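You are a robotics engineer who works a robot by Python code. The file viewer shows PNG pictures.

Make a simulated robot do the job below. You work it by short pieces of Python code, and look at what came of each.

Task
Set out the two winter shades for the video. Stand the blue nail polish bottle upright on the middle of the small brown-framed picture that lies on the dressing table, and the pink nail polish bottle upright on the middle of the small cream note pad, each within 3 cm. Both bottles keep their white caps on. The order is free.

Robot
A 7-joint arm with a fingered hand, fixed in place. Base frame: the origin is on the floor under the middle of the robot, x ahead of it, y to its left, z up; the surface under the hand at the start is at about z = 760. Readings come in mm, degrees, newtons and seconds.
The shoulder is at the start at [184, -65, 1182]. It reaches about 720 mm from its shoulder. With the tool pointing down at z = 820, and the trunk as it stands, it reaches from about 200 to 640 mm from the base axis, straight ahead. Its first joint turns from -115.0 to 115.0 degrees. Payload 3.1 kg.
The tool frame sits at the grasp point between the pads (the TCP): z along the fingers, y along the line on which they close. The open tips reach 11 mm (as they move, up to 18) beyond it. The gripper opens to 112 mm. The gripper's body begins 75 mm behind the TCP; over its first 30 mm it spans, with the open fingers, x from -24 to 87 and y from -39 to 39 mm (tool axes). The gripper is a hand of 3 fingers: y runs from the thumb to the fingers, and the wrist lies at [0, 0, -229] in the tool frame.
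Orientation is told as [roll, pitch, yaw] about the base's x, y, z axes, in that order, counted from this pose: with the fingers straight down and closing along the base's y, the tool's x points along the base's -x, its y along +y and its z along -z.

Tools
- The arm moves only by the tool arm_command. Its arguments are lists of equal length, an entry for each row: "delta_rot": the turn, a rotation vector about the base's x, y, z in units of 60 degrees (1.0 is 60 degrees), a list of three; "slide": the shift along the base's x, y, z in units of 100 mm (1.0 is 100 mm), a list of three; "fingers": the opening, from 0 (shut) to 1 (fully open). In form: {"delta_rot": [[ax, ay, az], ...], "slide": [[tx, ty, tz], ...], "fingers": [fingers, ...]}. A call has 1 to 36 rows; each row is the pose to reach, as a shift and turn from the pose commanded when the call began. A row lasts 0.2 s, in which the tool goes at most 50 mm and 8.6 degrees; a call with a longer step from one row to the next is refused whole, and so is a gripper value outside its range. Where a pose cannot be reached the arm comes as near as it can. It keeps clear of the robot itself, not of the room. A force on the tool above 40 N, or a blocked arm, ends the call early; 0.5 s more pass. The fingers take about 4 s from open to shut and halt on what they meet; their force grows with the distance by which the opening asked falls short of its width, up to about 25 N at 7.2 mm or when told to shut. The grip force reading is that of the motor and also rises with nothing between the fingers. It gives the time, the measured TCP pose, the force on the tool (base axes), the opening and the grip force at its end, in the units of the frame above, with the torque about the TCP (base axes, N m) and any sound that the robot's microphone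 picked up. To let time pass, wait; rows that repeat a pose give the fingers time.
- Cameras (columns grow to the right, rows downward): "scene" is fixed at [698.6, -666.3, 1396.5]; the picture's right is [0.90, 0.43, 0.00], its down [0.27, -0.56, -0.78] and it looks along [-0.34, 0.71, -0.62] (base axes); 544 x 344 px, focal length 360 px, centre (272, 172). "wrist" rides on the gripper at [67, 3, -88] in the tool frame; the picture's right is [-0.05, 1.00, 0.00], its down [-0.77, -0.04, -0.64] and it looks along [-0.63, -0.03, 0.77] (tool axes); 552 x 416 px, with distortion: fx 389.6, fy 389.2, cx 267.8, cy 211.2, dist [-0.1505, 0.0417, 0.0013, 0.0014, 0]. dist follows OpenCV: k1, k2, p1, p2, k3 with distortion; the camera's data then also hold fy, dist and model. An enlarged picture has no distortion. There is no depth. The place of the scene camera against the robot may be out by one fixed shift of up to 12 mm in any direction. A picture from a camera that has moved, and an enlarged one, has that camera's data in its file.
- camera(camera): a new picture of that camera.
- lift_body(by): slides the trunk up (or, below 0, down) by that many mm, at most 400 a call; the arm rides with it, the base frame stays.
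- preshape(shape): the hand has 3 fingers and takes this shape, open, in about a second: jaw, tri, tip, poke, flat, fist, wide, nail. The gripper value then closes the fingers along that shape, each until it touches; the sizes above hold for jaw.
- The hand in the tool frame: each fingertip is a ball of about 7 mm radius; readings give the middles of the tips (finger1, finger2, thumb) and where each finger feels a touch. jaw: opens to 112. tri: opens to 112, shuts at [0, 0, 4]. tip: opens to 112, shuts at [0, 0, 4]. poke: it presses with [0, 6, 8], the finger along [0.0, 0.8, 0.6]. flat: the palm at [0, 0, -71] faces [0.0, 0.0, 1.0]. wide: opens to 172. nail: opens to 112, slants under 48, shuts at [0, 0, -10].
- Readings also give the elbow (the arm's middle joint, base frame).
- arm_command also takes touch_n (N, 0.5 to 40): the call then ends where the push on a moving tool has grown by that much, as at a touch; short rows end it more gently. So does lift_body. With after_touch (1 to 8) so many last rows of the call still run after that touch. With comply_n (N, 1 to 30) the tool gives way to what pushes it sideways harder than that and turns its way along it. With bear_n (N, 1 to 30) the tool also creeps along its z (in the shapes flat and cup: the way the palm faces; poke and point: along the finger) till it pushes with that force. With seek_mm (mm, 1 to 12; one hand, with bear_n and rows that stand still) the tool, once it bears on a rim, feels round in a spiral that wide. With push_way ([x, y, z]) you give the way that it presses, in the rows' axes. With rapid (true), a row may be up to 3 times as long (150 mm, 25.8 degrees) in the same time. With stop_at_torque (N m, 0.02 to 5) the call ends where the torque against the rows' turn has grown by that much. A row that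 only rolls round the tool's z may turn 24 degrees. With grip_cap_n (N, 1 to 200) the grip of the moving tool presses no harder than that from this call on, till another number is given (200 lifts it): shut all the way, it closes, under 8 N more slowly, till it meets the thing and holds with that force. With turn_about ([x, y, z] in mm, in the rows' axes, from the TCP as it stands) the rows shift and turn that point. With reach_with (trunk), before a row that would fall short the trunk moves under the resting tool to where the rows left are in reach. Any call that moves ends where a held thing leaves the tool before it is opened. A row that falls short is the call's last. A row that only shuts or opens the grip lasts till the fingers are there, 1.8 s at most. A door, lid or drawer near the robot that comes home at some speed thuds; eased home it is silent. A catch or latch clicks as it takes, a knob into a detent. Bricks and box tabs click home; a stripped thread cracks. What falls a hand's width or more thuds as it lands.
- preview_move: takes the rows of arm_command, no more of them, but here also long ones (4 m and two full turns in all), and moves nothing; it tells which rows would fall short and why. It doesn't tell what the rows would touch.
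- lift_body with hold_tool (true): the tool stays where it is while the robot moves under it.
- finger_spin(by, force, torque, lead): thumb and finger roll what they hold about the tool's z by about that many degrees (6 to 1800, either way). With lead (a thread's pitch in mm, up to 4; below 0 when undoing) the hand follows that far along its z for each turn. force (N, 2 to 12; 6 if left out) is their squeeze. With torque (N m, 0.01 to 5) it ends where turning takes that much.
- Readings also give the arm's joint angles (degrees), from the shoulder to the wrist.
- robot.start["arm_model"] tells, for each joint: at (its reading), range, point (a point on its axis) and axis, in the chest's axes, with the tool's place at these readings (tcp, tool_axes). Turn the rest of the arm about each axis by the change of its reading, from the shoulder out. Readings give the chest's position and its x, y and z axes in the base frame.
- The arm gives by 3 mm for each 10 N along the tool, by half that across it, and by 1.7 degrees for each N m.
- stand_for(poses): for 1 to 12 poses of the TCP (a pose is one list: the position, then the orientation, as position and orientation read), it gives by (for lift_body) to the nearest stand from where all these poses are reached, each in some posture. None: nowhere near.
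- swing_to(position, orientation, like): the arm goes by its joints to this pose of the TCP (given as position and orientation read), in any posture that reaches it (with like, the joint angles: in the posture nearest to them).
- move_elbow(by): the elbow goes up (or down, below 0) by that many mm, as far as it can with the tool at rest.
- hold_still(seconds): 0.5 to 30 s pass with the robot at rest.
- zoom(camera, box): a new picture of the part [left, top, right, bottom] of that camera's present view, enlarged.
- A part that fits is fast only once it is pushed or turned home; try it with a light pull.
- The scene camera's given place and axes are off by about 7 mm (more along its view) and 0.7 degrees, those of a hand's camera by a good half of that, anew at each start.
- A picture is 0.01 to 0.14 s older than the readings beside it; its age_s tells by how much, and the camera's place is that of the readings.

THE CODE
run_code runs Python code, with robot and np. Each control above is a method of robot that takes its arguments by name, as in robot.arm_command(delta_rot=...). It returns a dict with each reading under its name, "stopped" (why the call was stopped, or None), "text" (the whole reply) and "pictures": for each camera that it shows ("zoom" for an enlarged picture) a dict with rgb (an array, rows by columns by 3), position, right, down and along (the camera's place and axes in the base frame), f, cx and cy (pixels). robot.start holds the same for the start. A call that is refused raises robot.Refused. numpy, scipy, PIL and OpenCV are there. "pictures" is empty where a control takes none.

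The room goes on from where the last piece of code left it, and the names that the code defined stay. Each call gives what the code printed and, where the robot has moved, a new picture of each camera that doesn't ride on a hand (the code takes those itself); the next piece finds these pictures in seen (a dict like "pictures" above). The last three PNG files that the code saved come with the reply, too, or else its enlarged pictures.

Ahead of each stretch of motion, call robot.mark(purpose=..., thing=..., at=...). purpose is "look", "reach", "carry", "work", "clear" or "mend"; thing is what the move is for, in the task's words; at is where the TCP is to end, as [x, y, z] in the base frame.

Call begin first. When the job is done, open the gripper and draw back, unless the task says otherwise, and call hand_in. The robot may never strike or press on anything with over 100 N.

Request:
begin()

```text
The code runs in /workdir/runs/start0.
t: 0.0
position: [410.4, 103.1, 1026.0]
orientation: [-0.1, 0.0, -0.1]
contact_force: [1.7, 0.9, -0.6]
ft_torque: [0.01, 0.0, -0.02]
finger_gap: 112.1
grip_force: 0.1
shape: jaw
fingertips: [[9.5, 62.5, 5.1], [-10.2, 62.0, 5.3], [-0.1, -63.2, 4.0]]
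joint angles: [27.6, -64.2, 19.8, 121.7, -0.1, 38.5, -53.3]
elbow: [276.0, 1.4, 1414.6]
trunk travel left (down, up): [-779.0, 211.0]
chest position: [2.7, 1.7, 1201.0]
chest axes: [[1.0, -0.0002, -0.0013], [0.0002, 1.0, -0.001], [0.0013, 0.001, 1.0]]
at 0 s; pictures: scene
```

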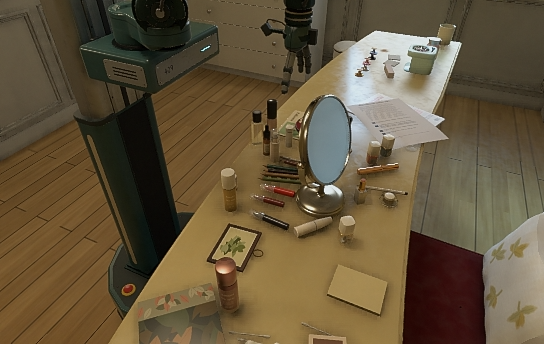

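```python
from PIL import Image
import os
print(robot.start.keys())
for k,v in robot.start.items():
    if k!='pictures': print(k, v)
for k,p in robot.start['pictures'].items():
    print(k,{a:b for a,b in p.items() if a!='rgb'})
def save(p,name,s=1):
    im=Image.fromarray(np.asarray(p['rgb']).astype(np.uint8))
    if s!=1: im=im.resize((int(im.width*s),int(im.height*s)),Image.LANCZOS)
    im.save(name)
r=robot.camera(camera='wrist'); W0=r['pictures']['wrist']; print({a:b for a,b in W0.items() if a!='rgb'})
save(W0,'w0.png',2)
r=robot.zoom(camera='scene',box=[190,80,450,260]); Z0=r['pictures']['zoom']; print({a:b for a,b in Z0.items() if a!='rgb'}, Z0['rgb'].shape)
save(Z0,'z0.png')
save(robot.start['pictures']['scene'],'s0.png',2.5)
```

```text
dict_keys(['stopped', 'text', 't', 'position', 'orientation', 'contact_force', 'ft_torque', 'finger_gap', 'grip_force', 'shape', 'fingertips', 'joint angles', 'elbow', 'trunk travel left (down, up)', 'chest position', 'chest axes', 'pictures', 'arm_model'])
stopped None
text t: 0.0
position: [410.4, 103.1, 1026.0]
orientation: [-0.1, 0.0, -0.1]
contact_force: [1.7, 0.9, -0.6]
ft_torque: [0.01, 0.0, -0.02]
finger_gap: 112.1
grip_force: 0.1
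shape: jaw
fingertips: [[9.5, 62.5, 5.1], [-10.2, 62.0, 5.3], [-0.1, -63.2, 4.0]]
joint angles: [27.6, -64.2, 19.8, 121.7, -0.1, 38.5, -53.3]
elbow: [276.0, 1.4, 1414.6]
trunk travel left (down, up): [-779.0, 211.0]
chest position: [2.7, 1.7, 1201.0]
chest axes: [[1.0, -0.0002, -0.0013], [0.0002, 1.0, -0.001], [0.0013, 0.001, 1.0]]
t 0.0
position [410.4, 103.1, 1026.0]
orientation [-0.1, 0.0, -0.1]
contact_force [1.7, 0.9, -0.6]
ft_torque [0.01, 0.0, -0.02]
finger_gap 112.1
grip_force 0.1
shape jaw
fingertips [[9.5, 62.5, 5.1], [-10.2, 62.0, 5.3], [-0.1, -63.2, 4.0]]
joint angles [27.6, -64.2, 19.8, 121.7, -0.1, 38.5, -53.3]
elbow [276.0, 1.4, 1414.6]
trunk travel left (down, up) [-779.0, 211.0]
chest position [2.7, 1.7, 1201.0]
chest axes [[1.0, -0.0002, -0.0013], [0.0002, 1.0, -0.001], [0.0013, 0.001, 1.0]]
arm_model {'at': [27.56, -64.16, 19.79, 121.65, -0.06, 38.53, -53.29], 'range': [[-112.0, 112.0], [-135.0, 135.0], [-18.0, 155.0], [2.0, 147.0], [-164.0, 164.0], [-115.0, 115.0], [-172.0, 172.0]], 'point': [[58.6, -1.1, -99.8], [182.6, -66.0, -19.7], [182.6, -66.0, 0.3], [271.5, 0.1, 210.7], [329.0, 42.7, 174.8], [406.4, 100.3, 54.2], [406.6, 100.3, -15.8]], 'axis': [[0.0013, 0.001, -1.0], [0.0013, 0.001, -1.0], [-0.5963, 0.8028, 0.0001], [-0.5963, 0.8028, 0.0001], [0.5014, 0.3725, -0.7809], [-0.5969, 0.8023, -0.0006], [0.0021, 0.0008, -1.0]], 'slides': [False, False, False, False, False, False, False], 'tcp': [406.9, 100.4, -174.5], 'tool_axes': [[-1.0, 0.001, -0.0021], [0.001, 1.0, 0.0008], [0.0021, 0.0008, -1.0]]}
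scene {'position': array([ 698.6, -666.3, 1396.5]), 'right': array([0.9027, 0.4303, 0.    ]), 'down': array([ 0.2675, -0.5611, -0.7833]), 'along': array([-0.3371,  0.7071, -0.6216]), 'f': 359.5, 'cx': 272.0, 'cy': 172.0, 'age_s': 0.031}
wrist {'position': array([ 341.8,  104.8, 1114.6]), 'right': array([ 4.820e-02,  9.989e-01, -7.000e-04]), 'down': array([ 0.7716, -0.0368,  0.6351]), 'along': array([ 0.6343, -0.0312, -0.7725]), 'f': 389.6, 'cx': 267.8, 'cy': 211.2, 'fy': 389.2, 'dist': array([-0.1505,  0.0417,  0.0013,  0.0014,  0.    ]), 'model': 'radial', 'age_s': 0.02}
{'position': array([ 341.8,  104.8, 1114.6]), 'right': array([ 4.820e-02,  9.989e-01, -7.000e-04]), 'down': array([ 0.7716, -0.0368,  0.6351]), 'along': array([ 0.6343, -0.0312, -0.7725]), 'f': 389.6, 'cx': 267.8, 'cy': 211.2, 'fy': 389.2, 'dist': array([-0.1505,  0.0417,  0.0013,  0.0014,  0.    ]), 'model': 'radial', 'age_s': 0.02}
{'position': array([ 698.6, -666.3, 1396.5]), 'right': array([0.9027, 0.4303, 0.    ]), 'down': array([ 0.2675, -0.5611, -0.7833]), 'along': array([-0.3371,  0.7071, -0.6216]), 'f': 687.0, 'cx': 180.3, 'cy': 175.8, 'age_s': 0.031} (344, 544, 3)
at 0 s; pictures: w0.png, z0.png, s0.png
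```

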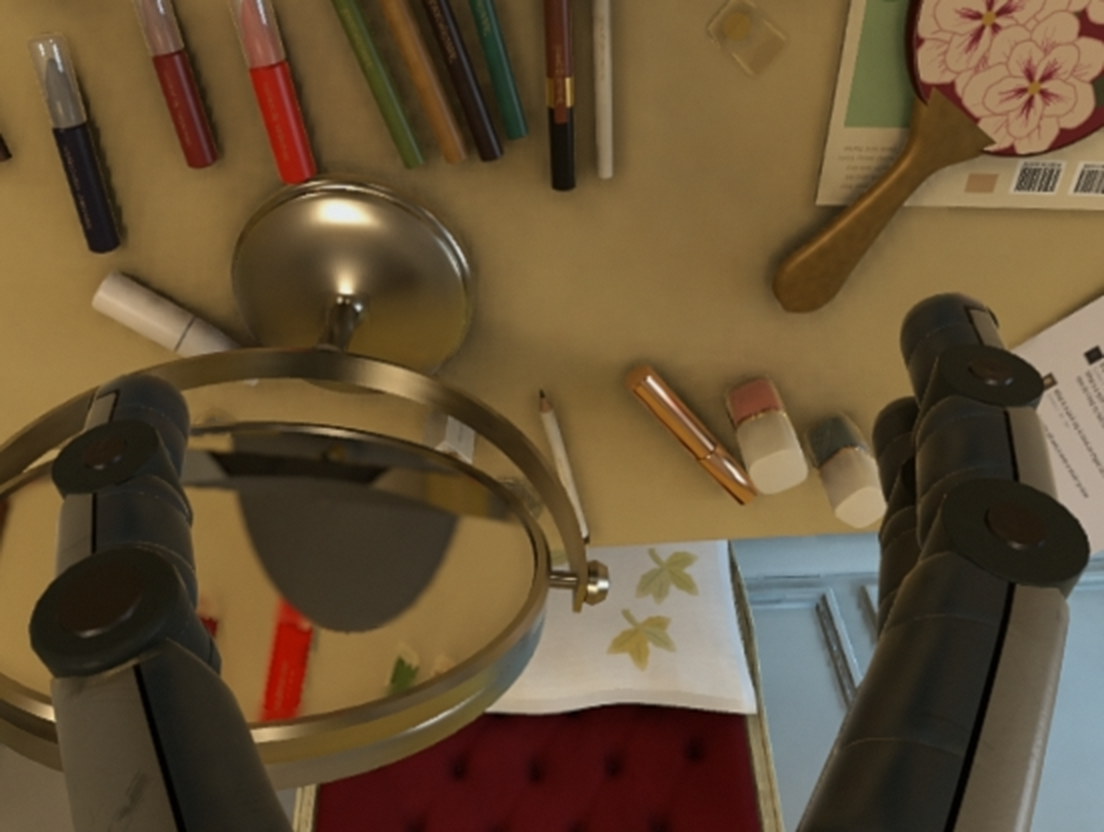

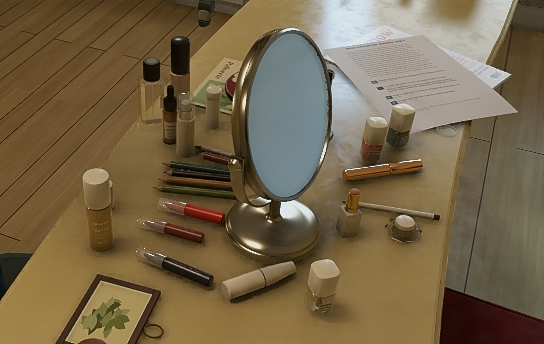

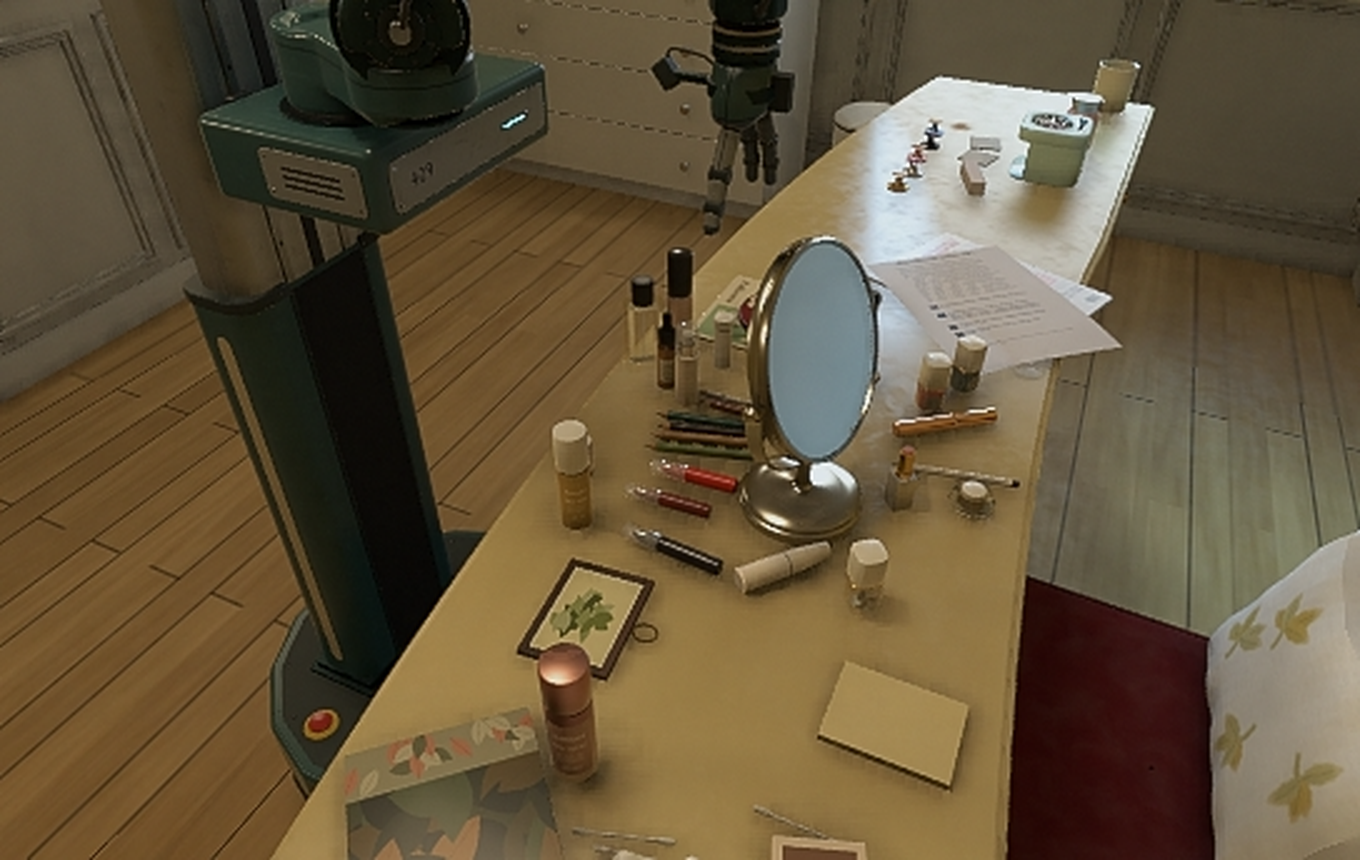

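```python
def zoom(cam,box,name,s=2):
    r=robot.zoom(camera=cam,box=box); p=r['pictures']['zoom']; save(p,name,s); 
    print(name,{a:b for a,b in p.items() if a in('f','cx','cy')}, p['rgb'].shape)
    return p
Z1=zoom('scene',[335,120,426,177.5],'z1.png')
Z2=zoom('wrist',[330,170,463,270],'z2.png')
Z3=zoom('scene',[300,200,391,257.5],'z3.png')
```

```text
z1.png {'f': 2149.0, 'cx': -376.6, 'cy': 311.0} (344, 544, 3)
z2.png {'f': 1530.5, 'cx': -245.3, 'cy': 173.0} (417, 552, 3)
z3.png {'f': 2149.0, 'cx': -167.4, 'cy': -167.3} (344, 544, 3)
at 0 s; pictures: z1.png, z2.png, z3.png
```

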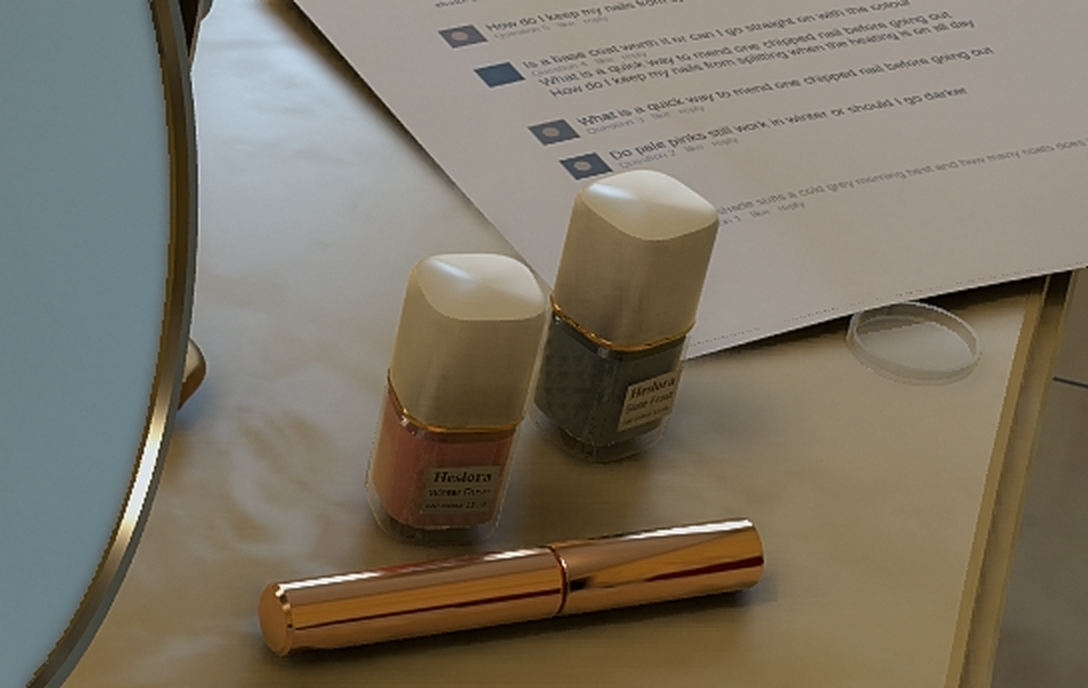

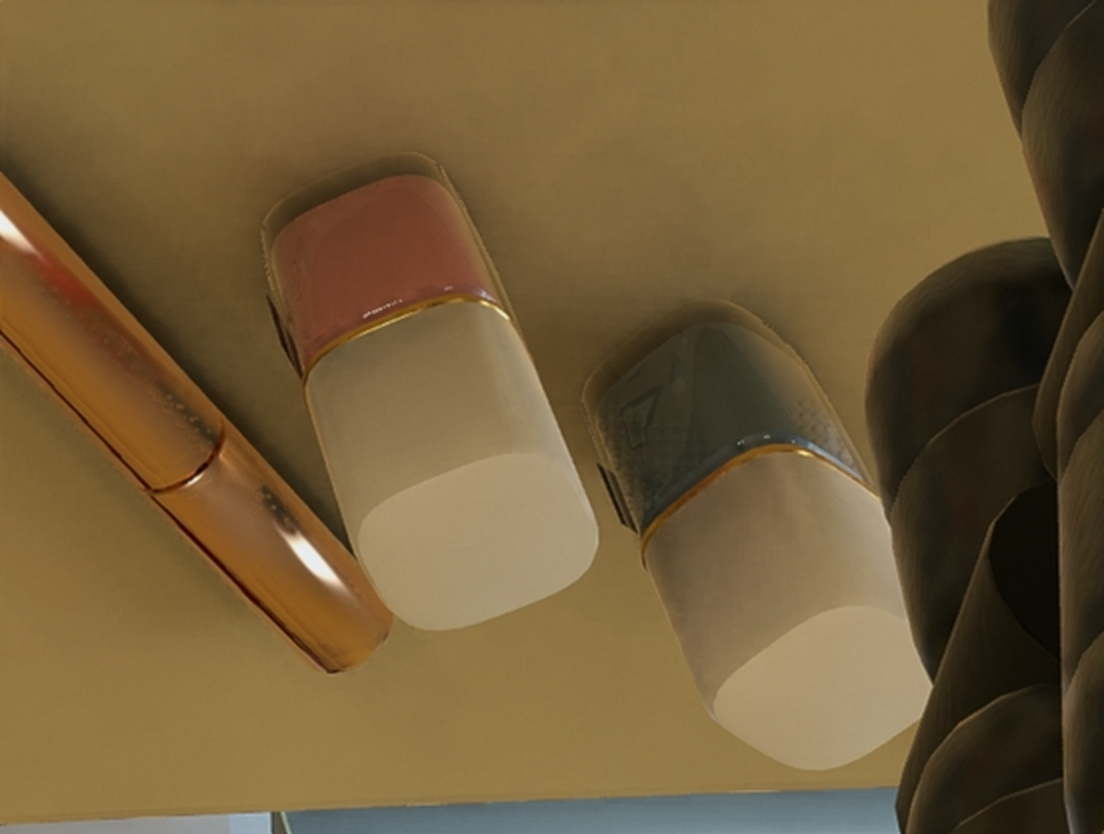

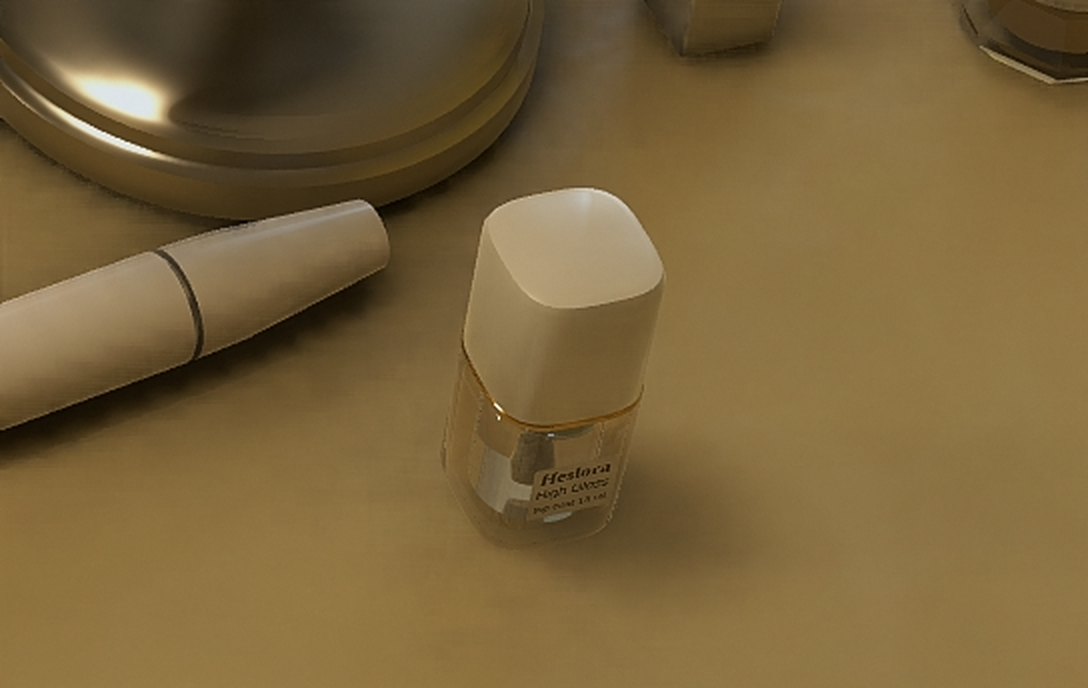

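```python
import cv2
from scipy.spatial.transform import Rotation as Rot
def ray(p,u,v,s=1):
    u=(u+0.5)/s-0.5 if s!=1 else u; v=(v+0.5)/s-0.5 if s!=1 else v
    if 'dist' in p and p.get('dist') is not None:
        K=np.array([[p['f'],0,p['cx']],[0,p.get('fy',p['f']),p['cy']],[0,0,1]])
        x,y=cv2.undistortPoints(np.array([[[u,v]]],float),K,np.array(p['dist']))[0,0]
    else:
        x=(u-p['cx'])/p['f']; y=(v-p['cy'])/p['f']
    d=np.array(p['along'])+x*np.array(p['right'])+y*np.array(p['down'])
    return np.array(p['position'],float), d/np.linalg.norm(d)
def onz(p,u,v,z,s=1):
    o,d=ray(p,u,v,s); return o+d*(z-o[2])/d[2]
def tri(*rays):
    A=np.zeros((3,3));b=np.zeros(3)
    for o,d in rays:
        M=np.eye(3)-np.outer(d,d);A+=M;b+=M@o
    X=np.linalg.solve(A,b)
    return X,[round(float(np.linalg.norm(np.cross(X-o,d))),1) for o,d in rays]
def proj(p,X,s=1):
    X=np.atleast_2d(np.array(X,float))-np.array(p['position'])
    c=np.stack([X@np.array(p['right']),X@np.array(p['down']),X@np.array(p['along'])],1)
    if 'dist' in p and p.get('dist') is not None:
        K=np.array([[p['f'],0,p['cx']],[0,p.get('fy',p['f']),p['cy']],[0,0,1]])
        uv=cv2.projectPoints(c,np.zeros(3),np.zeros(3),K,np.array(p['dist']))[0][:,0]
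    else:
        uv=c[:,:2]/c[:,2:]*p['f']+[p['cx'],p['cy']]
    return (uv+0.5)*s-0.5
np.set_printoptions(precision=1,suppress=True)
print('pink top',tri(ray(Z1,478,285,2),ray(Z2,478,541,2)))
print('blue top',tri(ray(Z1,648,203,2),ray(Z2,828,688,2)))
print('mascara ring',tri(ray(Z1,558,578,2),ray(Z2,187,462,2)))
print('mascara end',tri(ray(Z1,757,552,2),ray(Z2,362,648,2)))
Z4=zoom('scene',[190,215,281,272.5],'z4.png')
Z5=zoom('scene',[312,260,403,317.5],'z5.png')
Z6=zoom('scene',[220,85,442,225],'z6.png')
```

```text
pink top (array([600.7, 208.6, 839.3]), [3.1, 3.1])
blue top (array([628.9, 257.3, 840.4]), [1.9, 1.9])
mascara ring (array([636.2, 185.5, 782. ]), [4.5, 4.5])
mascara end (array([675.9, 215.8, 781.8]), [4.1, 4.1])
z4.png {'f': 2149.0, 'cx': 490.2, 'cy': -256.9} (344, 544, 3)
z5.png {'f': 2149.0, 'cx': -239.1, 'cy': -525.9} (344, 544, 3)
z6.png {'f': 880.9, 'cx': 127.4, 'cy': 213.7} (344, 544, 3)
at 0 s; pictures: z4.png, z5.png, z6.png
```

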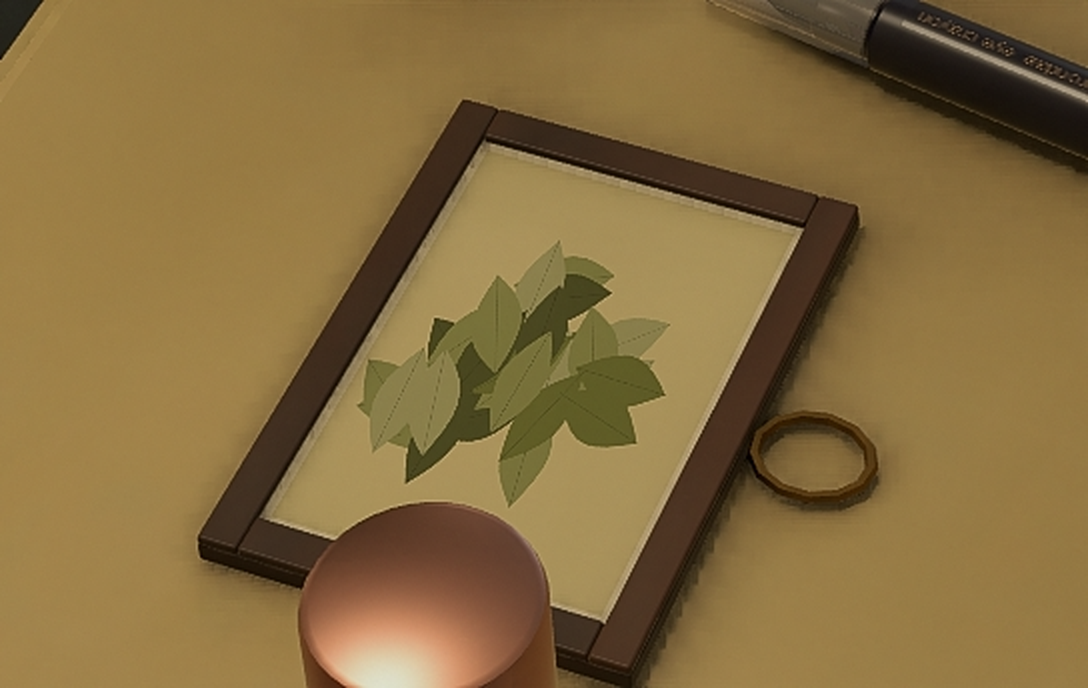

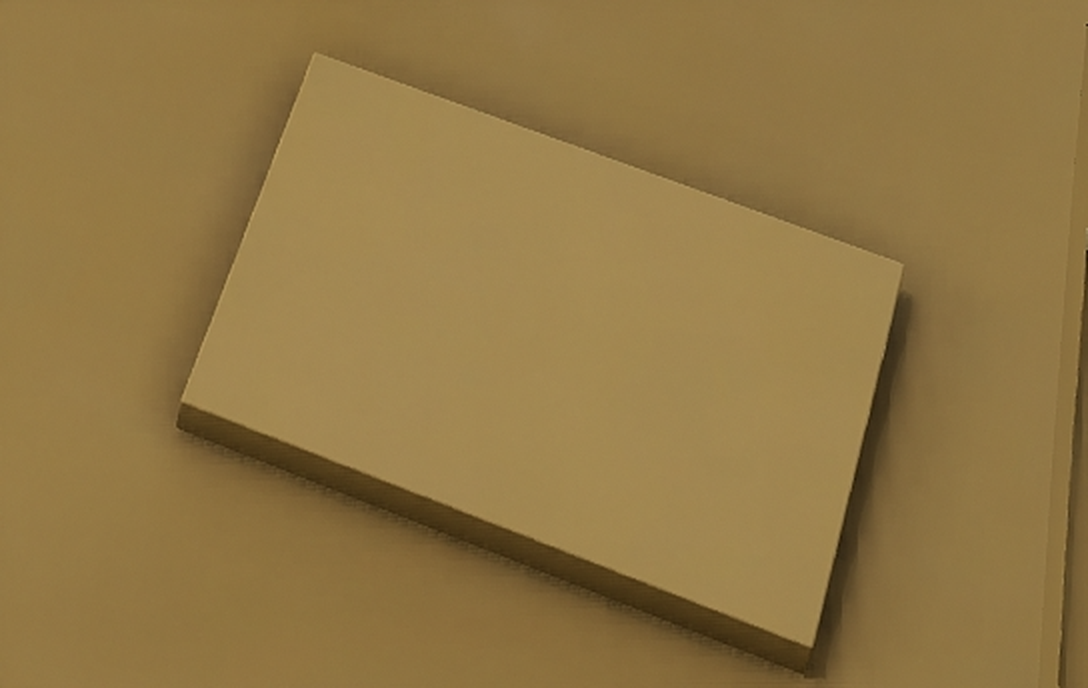

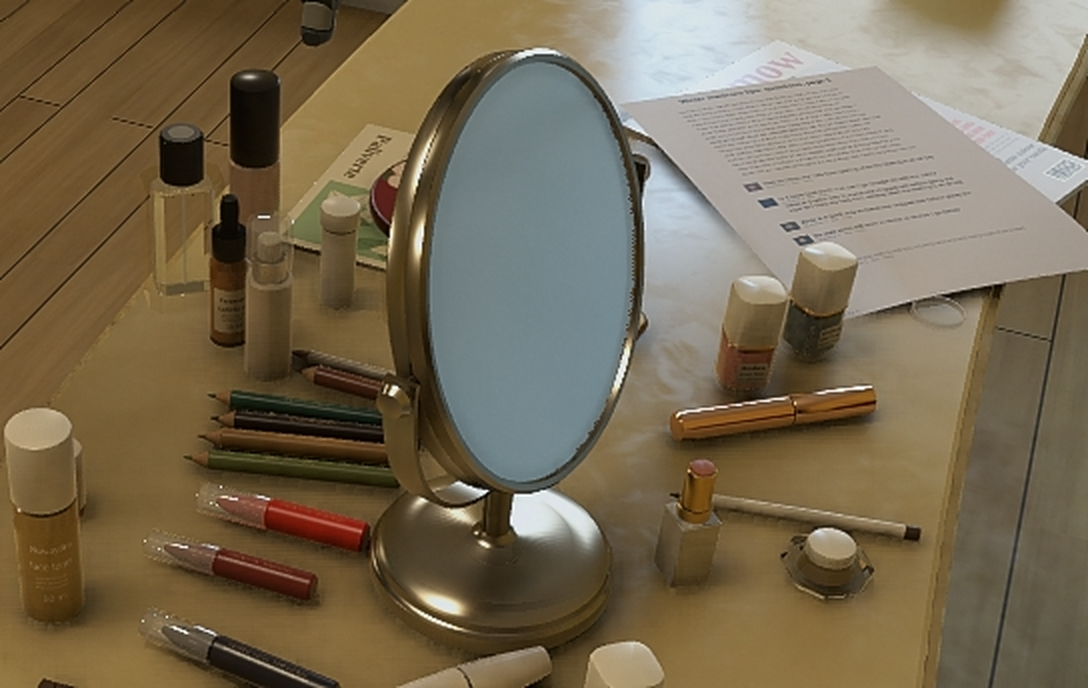

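```python
Z7=zoom('scene',[220,0,380,101],'z7.png')
Z8=zoom('wrist',[0,0,280,211],'z8.png')
Z9=zoom('scene',[240,150,360,226+12],'z9.png')
for t in robot.start['fingertips']:
    X=np.array(robot.start['position'])+np.array([-t[0],t[1],-t[2]])
    print(X,proj(Z7,X,2),proj(W0,X,2))
```

```text
z7.png {'f': 1222.2, 'cx': 176.8, 'cy': 584.8} (344, 544, 3)
z8.png {'f': 682.6, 'cx': 529.3, 'cy': 417.4} (417, 552, 3)
z9.png {'f': 1405.3, 'cx': 162.5, 'cy': 86.0} (344, 544, 3)
[ 400.9  165.6 1020.9] [[590.7 501.5]] [[973.5 312.6]]
[ 420.6  165.1 1020.7] [[639.4 511.7]] [[934.8 416.6]]
[ 410.5   39.9 1022. ] [[483.2 639.6]] [[143.9 401.4]]
at 0 s; pictures: z7.png, z8.png, z9.png
```

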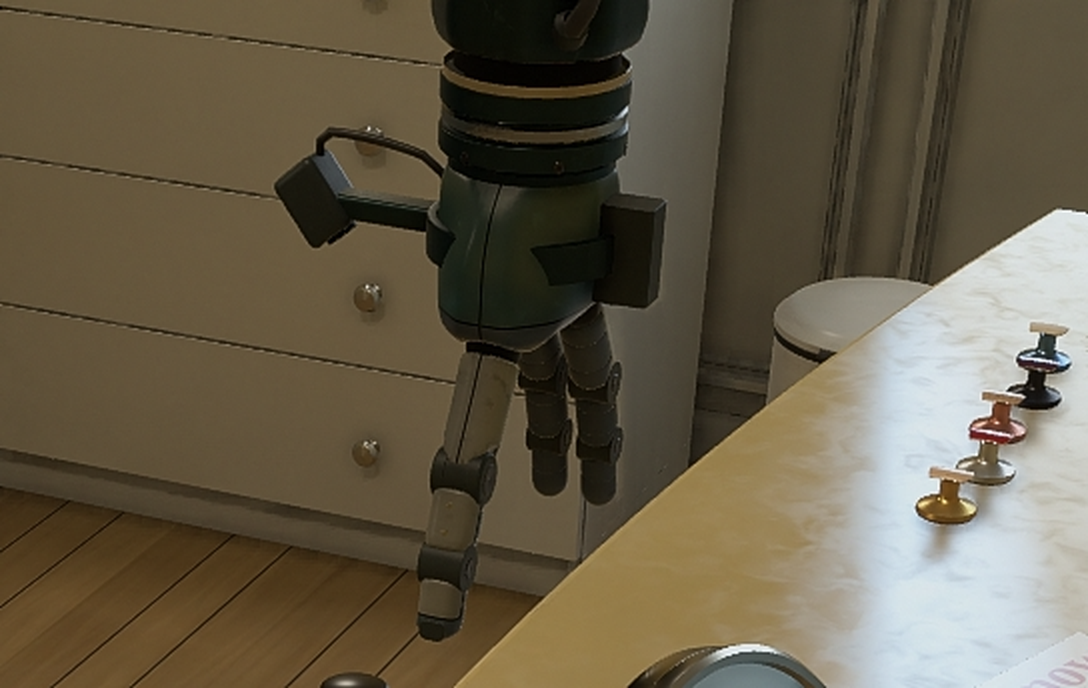

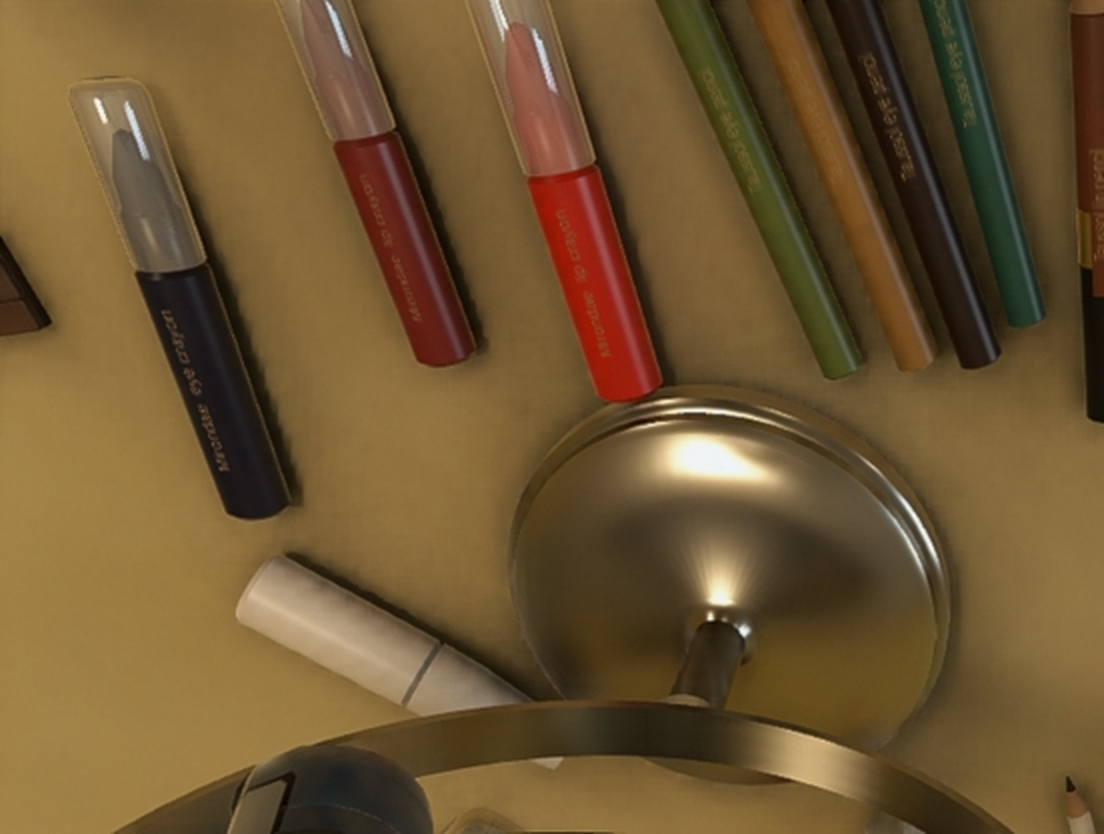

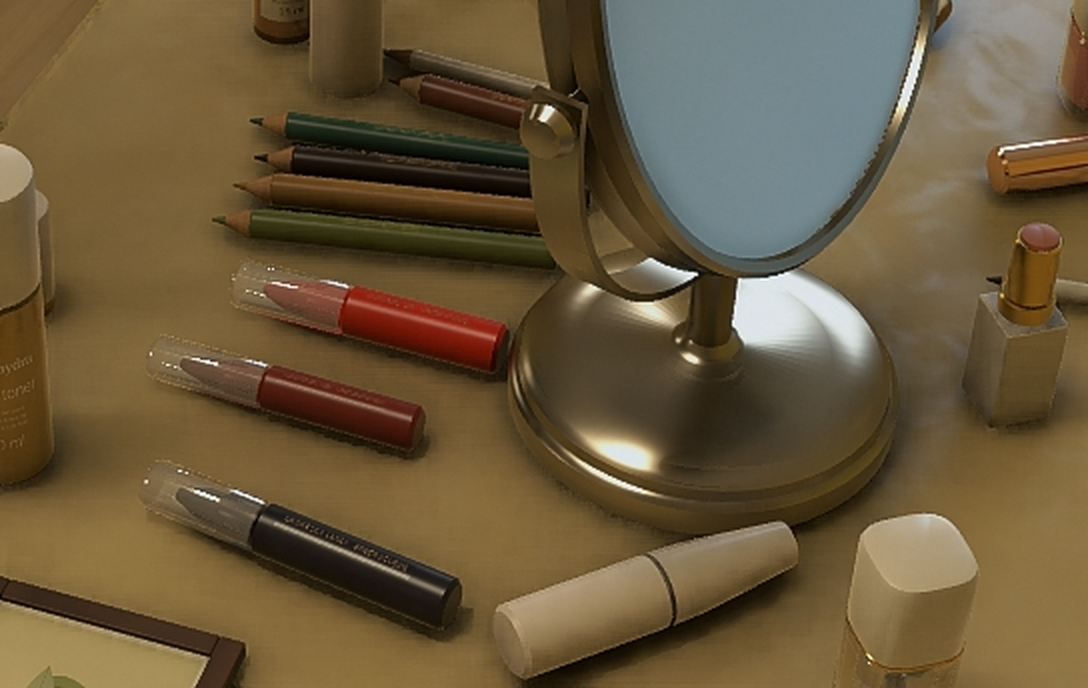

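```python
from PIL import ImageDraw
def overlay(p,name,pts,s=2,r=None,col='red'):
    im=Image.fromarray(np.asarray(p['rgb']).astype(np.uint8)); im=im.resize((int(im.width*s),int(im.height*s)),Image.LANCZOS)
    d=ImageDraw.Draw(im)
    for uv in proj(p,pts,s):
        d.ellipse([uv[0]-1.5,uv[1]-1.5,uv[0]+1.5,uv[1]+1.5],fill=col)
    im.save(name)
def ball_outline(p,X,r,n=36):
    o=np.array(p['position']); d=X-o; D=np.linalg.norm(d); d/=D
    a=np.cross(d,[0,0,1.]);a/=np.linalg.norm(a);b=np.cross(d,a)
    t=np.linspace(0,2*np.pi,n,endpoint=False)
    return X+r*(np.outer(np.cos(t),a)+np.outer(np.sin(t),b))
def Rtool(ori): return Rot.from_euler('xyz',ori,degrees=True).as_matrix()@np.diag([-1.,1,-1])
R0=Rtool(robot.start['orientation']);P0=np.array(robot.start['position'])
tips0=[P0+R0@np.array(t) for t in robot.start['fingertips']]
Z10=zoom('wrist',[400,130,540,240],'z10.png')
Z11=zoom('wrist',[10,165,150,275],'z11.png')
overlay(Z10,'z10.png',np.vstack([ball_outline(Z10,t,7) for t in tips0]+tips0))
overlay(Z11,'z11.png',np.vstack([ball_outline(Z11,t,7) for t in tips0]+tips0))
print(proj(Z10,tips0,2),proj(Z11,tips0,2))
Z12=zoom('wrist',[200,170,400,320],'z12.png')
```

```text
z10.png {'f': 1346.3, 'cx': -464.7, 'cy': 308.0} (417, 552, 3)
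z11.png {'f': 1360.7, 'cx': 969.7, 'cy': 176.4} (417, 552, 3)
[[  656.4   214.8]
 [  499.4   593.4]
 [-2343.7   537.6]] [[3542.1  -52.7]
 [3383.5  329.9]
 [ 510.   273.6]]
z12.png {'f': 1050.6, 'cx': 185.8, 'cy': 114.4} (417, 552, 3)
at 0 s; pictures: z10.png, z11.png, z12.png
```

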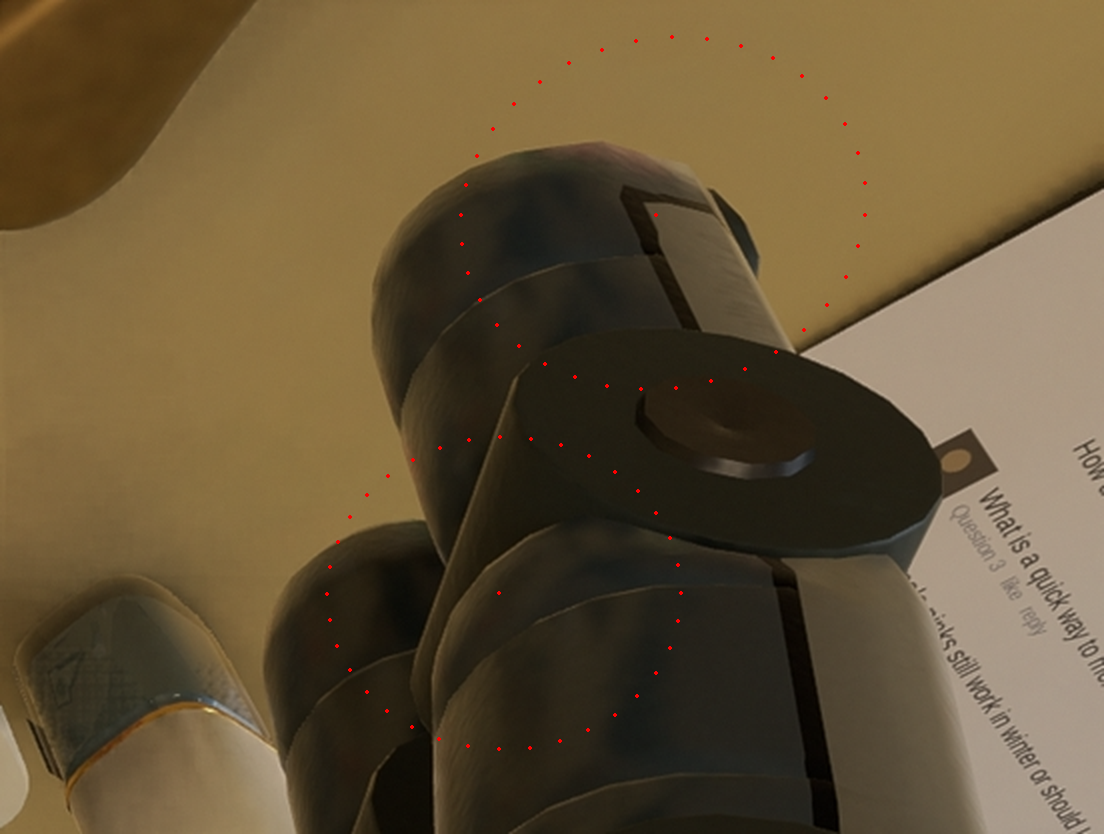

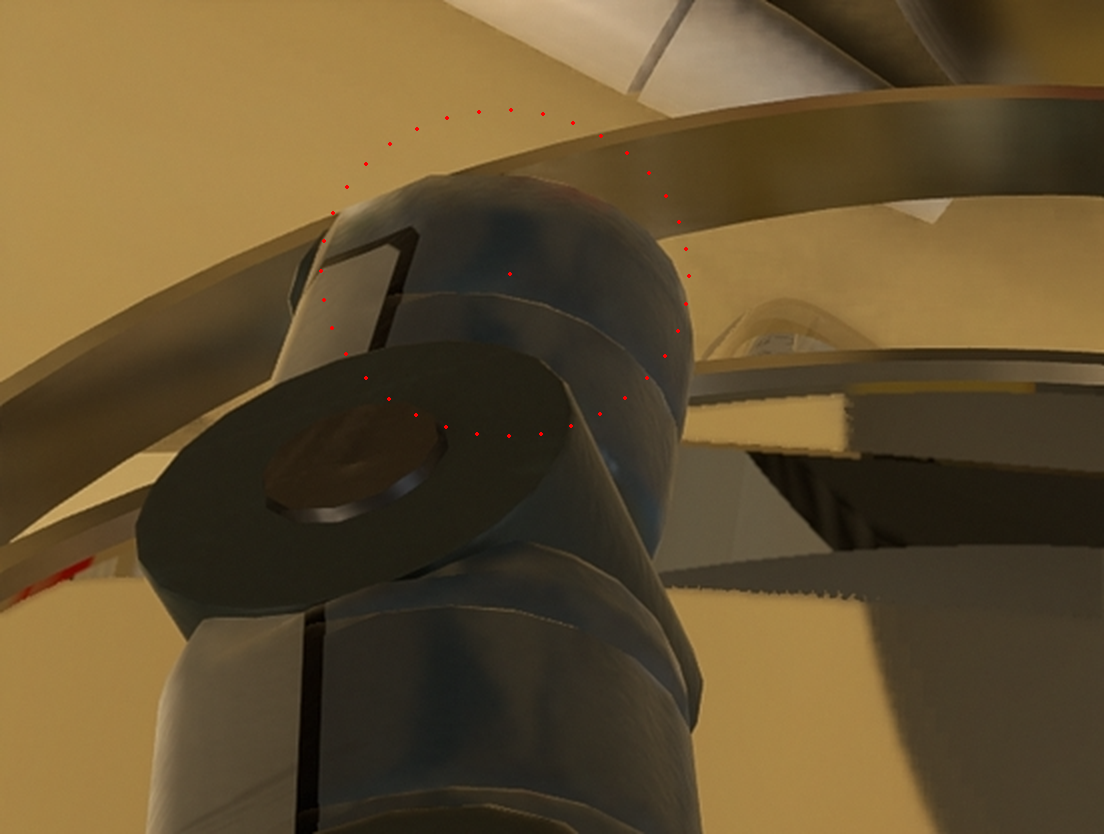

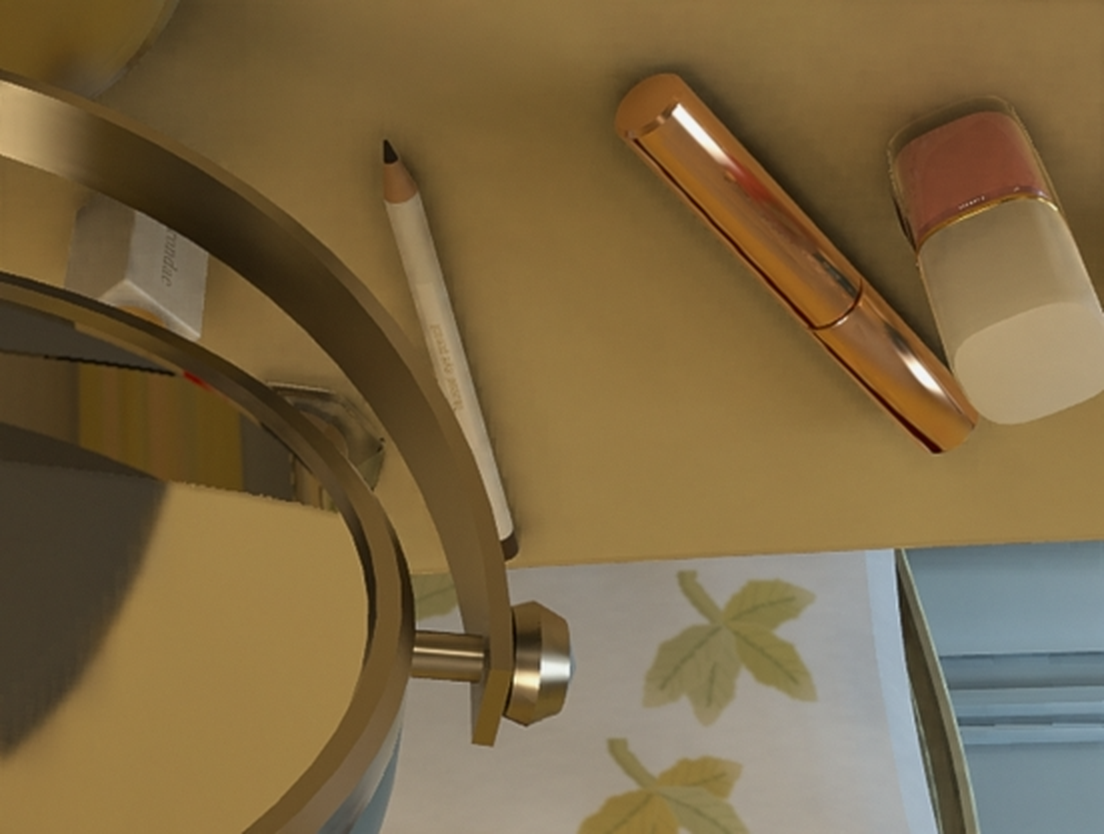

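```python
from scipy.optimize import least_squares
for p in (W0,Z2,Z8,Z10,Z11,Z12): p['cam']='w'
S0=robot.start['pictures']['scene']
for p in (S0,Z0,Z1,Z3,Z4,Z5,Z6,Z7,Z9): p['cam']='s'
def corr(p,par=None):
    par=PAR if par is None else par
    e=par[:6] if p['cam']=='s' else par[6:12]
    A=np.array([p['right'],p['down'],p['along']]).T
    q=dict(p); q['position']=np.array(p['position'])+A@e[:3]
    B=A@Rot.from_rotvec(np.radians(e[3:6])).as_matrix()
    q['right'],q['down'],q['along']=B.T
    return q
OBS={'pinktop':[(Z1,478,285),(Z2,478,541)],'bluetop':[(Z1,648,203),(Z2,828,688)],
'framec':[(Z4,858,207),(Z8,43,329)],'dtip':[(Z9,177,493),(Z8,121,129)],'rtip':[(Z9,265,289),(Z8,516,22)],
'ptip':[(Z9,987,280),(Z12,387,139)],'wring':[(Z9,659,591),(Z8,422,675)],
'dend':[(Z9,452,603),(Z8,258,510)],'drend':[(Z9,416,428),(Z8,446,357)],'rend':[(Z9,499,347),(Z8,630,392)],
'pend':[(Z6,920,533),(Z12,508,555)],'mL':[(Z1,272,617),(Z12,647,104)],'mR':[(Z1,757,552),(Z12,954,430)]}
KNOWN=[(tips0[0],Z7,549,479,3),(tips0[1],Z7,598,487,3),(tips0[2],Z7,439,620,3),
(tips0[0],Z10,565,318,20),(tips0[1],Z10,434,675,20),(tips0[2],Z11,514,336,20)]
def solve():
    global PAR,PTS
    names=list(OBS)
    x0=np.concatenate([np.zeros(12)]+[tri(*[ray(p,u,v,2) for p,u,v in OBS[n]])[0] for n in names])
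    def res(x):
        r=list(x[:12]/np.array([7,7,9,.45,.45,.45,2.5,2.5,3.5,.25,.25,.25]))
        for i,n in enumerate(names):
            X=x[12+3*i:15+3*i]
            for p,u,v in OBS[n]:
                D=np.linalg.norm(X-p['position']); sg=max(1.5,0.6*2*p['f']/D)
                r+=list((proj(corr(p,x),X,2)[0]-[u,v])/sg)
        for X,p,u,v,sg in KNOWN: r+=list((proj(corr(p,x),X,2)[0]-[u,v])/sg)
        return np.array(r)
    s=least_squares(res,x0,loss='soft_l1',f_scale=2); PAR=s.x[:12]
    PTS={n:s.x[12+3*i:15+3*i] for i,n in enumerate(names)}
    print(np.round(PAR,2).tolist(),s.cost); print(s.fun)
    for n in names: print(n,PTS[n])
solve()
```

```text
[4.54, -0.0, 9.7, -0.35, 0.69, 0.25, 1.26, -2.93, -3.74, 0.11, 0.08, -0.18] 8.212225072587682
[ 0.6 -0.   1.1 -0.8  1.5  0.6  0.5 -1.2 -1.1  0.4  0.3 -0.7 -0.1  0.1
  0.1  0.2 -0.4  0.5  0.3  0.5  0.3  0.  -0.1 -0.2  0.2  0.  -0.1 -0.1
  0.   0.  -0.  -0.  -0.1  0.1  0.1  0.1 -1.5  0.3  0.6  1.  -0.4  0.
  0.2  0.2  0.3 -0.  -0.1 -0.2  0.9 -0.1 -0.4 -0.6  0.4 -0.3 -0.2 -0.3
  0.2 -0.1 -0.1 -0.2  0.2 -0.2 -0.2 -0.3 -0.1 -0.2 -0.   0.6  0.  -0.9
  0.2 -0.4 -0.5 -0.4  0.4  0.3]
pinktop [613.7 219.1 824.3]
bluetop [643.1 270.6 824.5]
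framec [ 446.4 -159.4  763.8]
dtip [ 401.3 -115.3  766.8]
rtip [384.1 -17.2 766.7]
ptip [602.7  97.  761.3]
wring [550.5 -94.3 769.9]
dend [ 496.4 -122.5  767.9]
drend [457.  -57.3 766.8]
rend [467.4 -11.9 768.3]
pend [731.3 121.7 763.1]
mL [591.3 150.4 767.4]
mR [689.3 225.6 766. ]
at 0 s; pictures: none, as the robot has not moved
```

```python
c=corr
ZT=758.5
po=[(358,530),(372,508),(420,481),(470,462),(515,453),(548,458),(578,495),(597,535),(594,562),(560,592),(500,616),(440,630),(405,622),(380,592),(362,560)]
bo=[(713,700),(730,672),(780,633),(830,609),(860,605),(905,618),(925,715),(880,747),(835,768),(800,769),(760,753),(720,722)]
def fit_sq(P):
    def res(x):
        q=(P[:,:2]-x[:2])@np.array([[np.cos(x[2]),-np.sin(x[2])],[np.sin(x[2]),np.cos(x[2])]])
        return (np.abs(q[:,0]/x[3])**x[5]+np.abs(q[:,1]/x[4])**x[5])**(1/x[5])*14-14
    s=least_squares(res,[*P[:,:2].mean(0),0.4,14,14,4]); x=s.x.copy(); x[2]=np.degrees(x[2]); return x,np.abs(s.fun).max()
print(fit_sq(np.array([onz(c(Z2),u,v,824,2) for u,v in po])))
print(fit_sq(np.array([onz(c(Z2),u,v,824,2) for u,v in bo])))
fr=np.array([onz(c(Z4),u,v,765,2) for u,v in [(464,100),(858,207),(630,668),(198,538)]]);print(fr,fr.mean(0))
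pad=np.array([onz(c(Z5),u,v,767,2) for u,v in [(315,52),(904,264),(811,648),(182,402)]]);print(pad,pad.mean(0))
def height(p,u,v,xy,s=2):
    o,d=ray(c(p),u,v,s); t=((np.array(xy)-o[:2])@d[:2])/(d[:2]@d[:2]); return o+t*d
print('pad bottom',height(Z5,177,427,pad[3,:2]),height(Z5,806,673,pad[2,:2]))
print('frame bottom',height(Z4,199,558,fr[3,:2]))
print('mirror stem',tri(ray(c(Z9),709,345,2),ray(c(Z8),720,635,2)))
print('knob far',tri(ray(c(Z6),641,170,2),ray(c(Z12),545,663,2)))
def sq(cx,cy,yaw,a,b,z,n=3.5):
    t=np.linspace(0,2*np.pi,48,endpoint=False)
    q=np.stack([a*np.sign(np.cos(t))*np.abs(np.cos(t))**(2/n),b*np.sign(np.sin(t))*np.abs(np.sin(t))**(2/n)],1)
    y=np.radians(yaw); q=q@np.array([[np.cos(y),np.sin(y)],[-np.sin(y),np.cos(y)]])
    return np.c_[q+[cx,cy],np.full(len(t),z)]
```

```text
(array([614.3, 219.2,  27.8,  14.1,  14.1,   3.3]), np.float64(0.18902180488685616))
(array([643.5, 271.6,  51.4,  14.4,  14.2,   3. ]), np.float64(0.19047758518888713))
[[ 364.  -168.1  765. ]
 [ 446.6 -160.4  765. ]
 [ 457.2 -271.7  765. ]
 [ 374.4 -279.9  765. ]] [ 410.5 -220.   765. ]
[[ 632.3 -173.8  767. ]
 [ 734.5 -173.8  767. ]
 [ 734.6 -249.8  767. ]
 [ 632.5 -249.9  767. ]] [ 683.5 -211.9  767. ]
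pad bottom [ 632.5 -249.9  759.7] [ 735.2 -249.9  760.1]
frame bottom [ 374.1 -280.2  759.4]
mirror stem (array([532.9,   1.6, 782.9]), [0.4, 0.4])
knob far (array([554.5, 118.9, 940.7]), [0.5, 0.5])
at 0 s; pictures: none, as the robot has not moved
```

```python
pts=np.vstack([sq(614.3,219.2,27.8,14.2,14.2,z) for z in (759,793,824)]+[sq(643.5,271.6,51.4,14.2,14.2,z) for z in (759,793,824)])
overlay(c(Z1),'z1.png',pts);overlay(c(Z2),'z2.png',pts)
kn=onz(c(Z9),547,128,940,2);print('near knob',kn)
kf=np.array([554.5,118.9,940.7]); mc=(kn+kf)/2; print(mc)
print('top', height(Z6,530,48,mc[:2]))
ax=(kf-kn)/np.linalg.norm(kf-kn)
t=np.linspace(0,2*np.pi,72)
mir=np.array([533,1.6,940])+100*(np.outer(np.cos(t),ax)+np.outer(np.sin(t),[0,0,1]))
overlay(c(Z6),'z6.png',mir)
S0['cam']='s'
for n,(ub,vb),(ut,vt) in [('rose bottle',(574,765),(564,660)),('toner',(577,518),(570,431)),('topcoat',(866,600),(869,552)),('blackcap',(680,345),(680,254)),('clear',(642,356),(641,282))]:
    b=onz(c(S0),ub,vb,759,2.5); print(n,b,height(S0,ut,vt,b[:2],2.5))
for uv in [(345,757),(528,707),(545,762),(349,805)]:
    print([onz(c(S0),*uv,z,2.5) for z in (760,820,880)])
```

```text
near knob [ 510.6 -106.3  940. ]
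[532.6   6.3 940.4]
top [ 522.3    3.5 1053.1]
rose bottle [ 469.6 -348.9  759. ] [ 471.5 -347.5  888.2]
toner [ 336.7 -113.3  759. ] [ 337.6 -112.7  870.5]
topcoat [628.  -94.6 759. ] [622.5 -95.4 820.1]
blackcap [298.3 214.9 759. ] [297.9 214.7 887.3]
clear [265.7 172.1 759. ] [266.8 172.7 863.8]
[array([ 306.7, -417.8,  760. ]), array([ 344.1, -440.6,  820. ]), array([ 381.5, -463.4,  880. ])]
[array([ 410.4, -320.5,  760. ]), array([ 438. , -352.6,  820. ]), array([ 465.5, -384.7,  880. ])]
[array([ 448.5, -356.6,  760. ]), array([ 472.4, -385.2,  820. ]), array([ 496.3, -413.8,  880. ])]
[array([ 336. , -447.1,  760. ]), array([ 370.5, -467.1,  820. ]), array([ 405.1, -487.1,  880. ])]
at 0 s; pictures: z1.png, z2.png, z6.png
```

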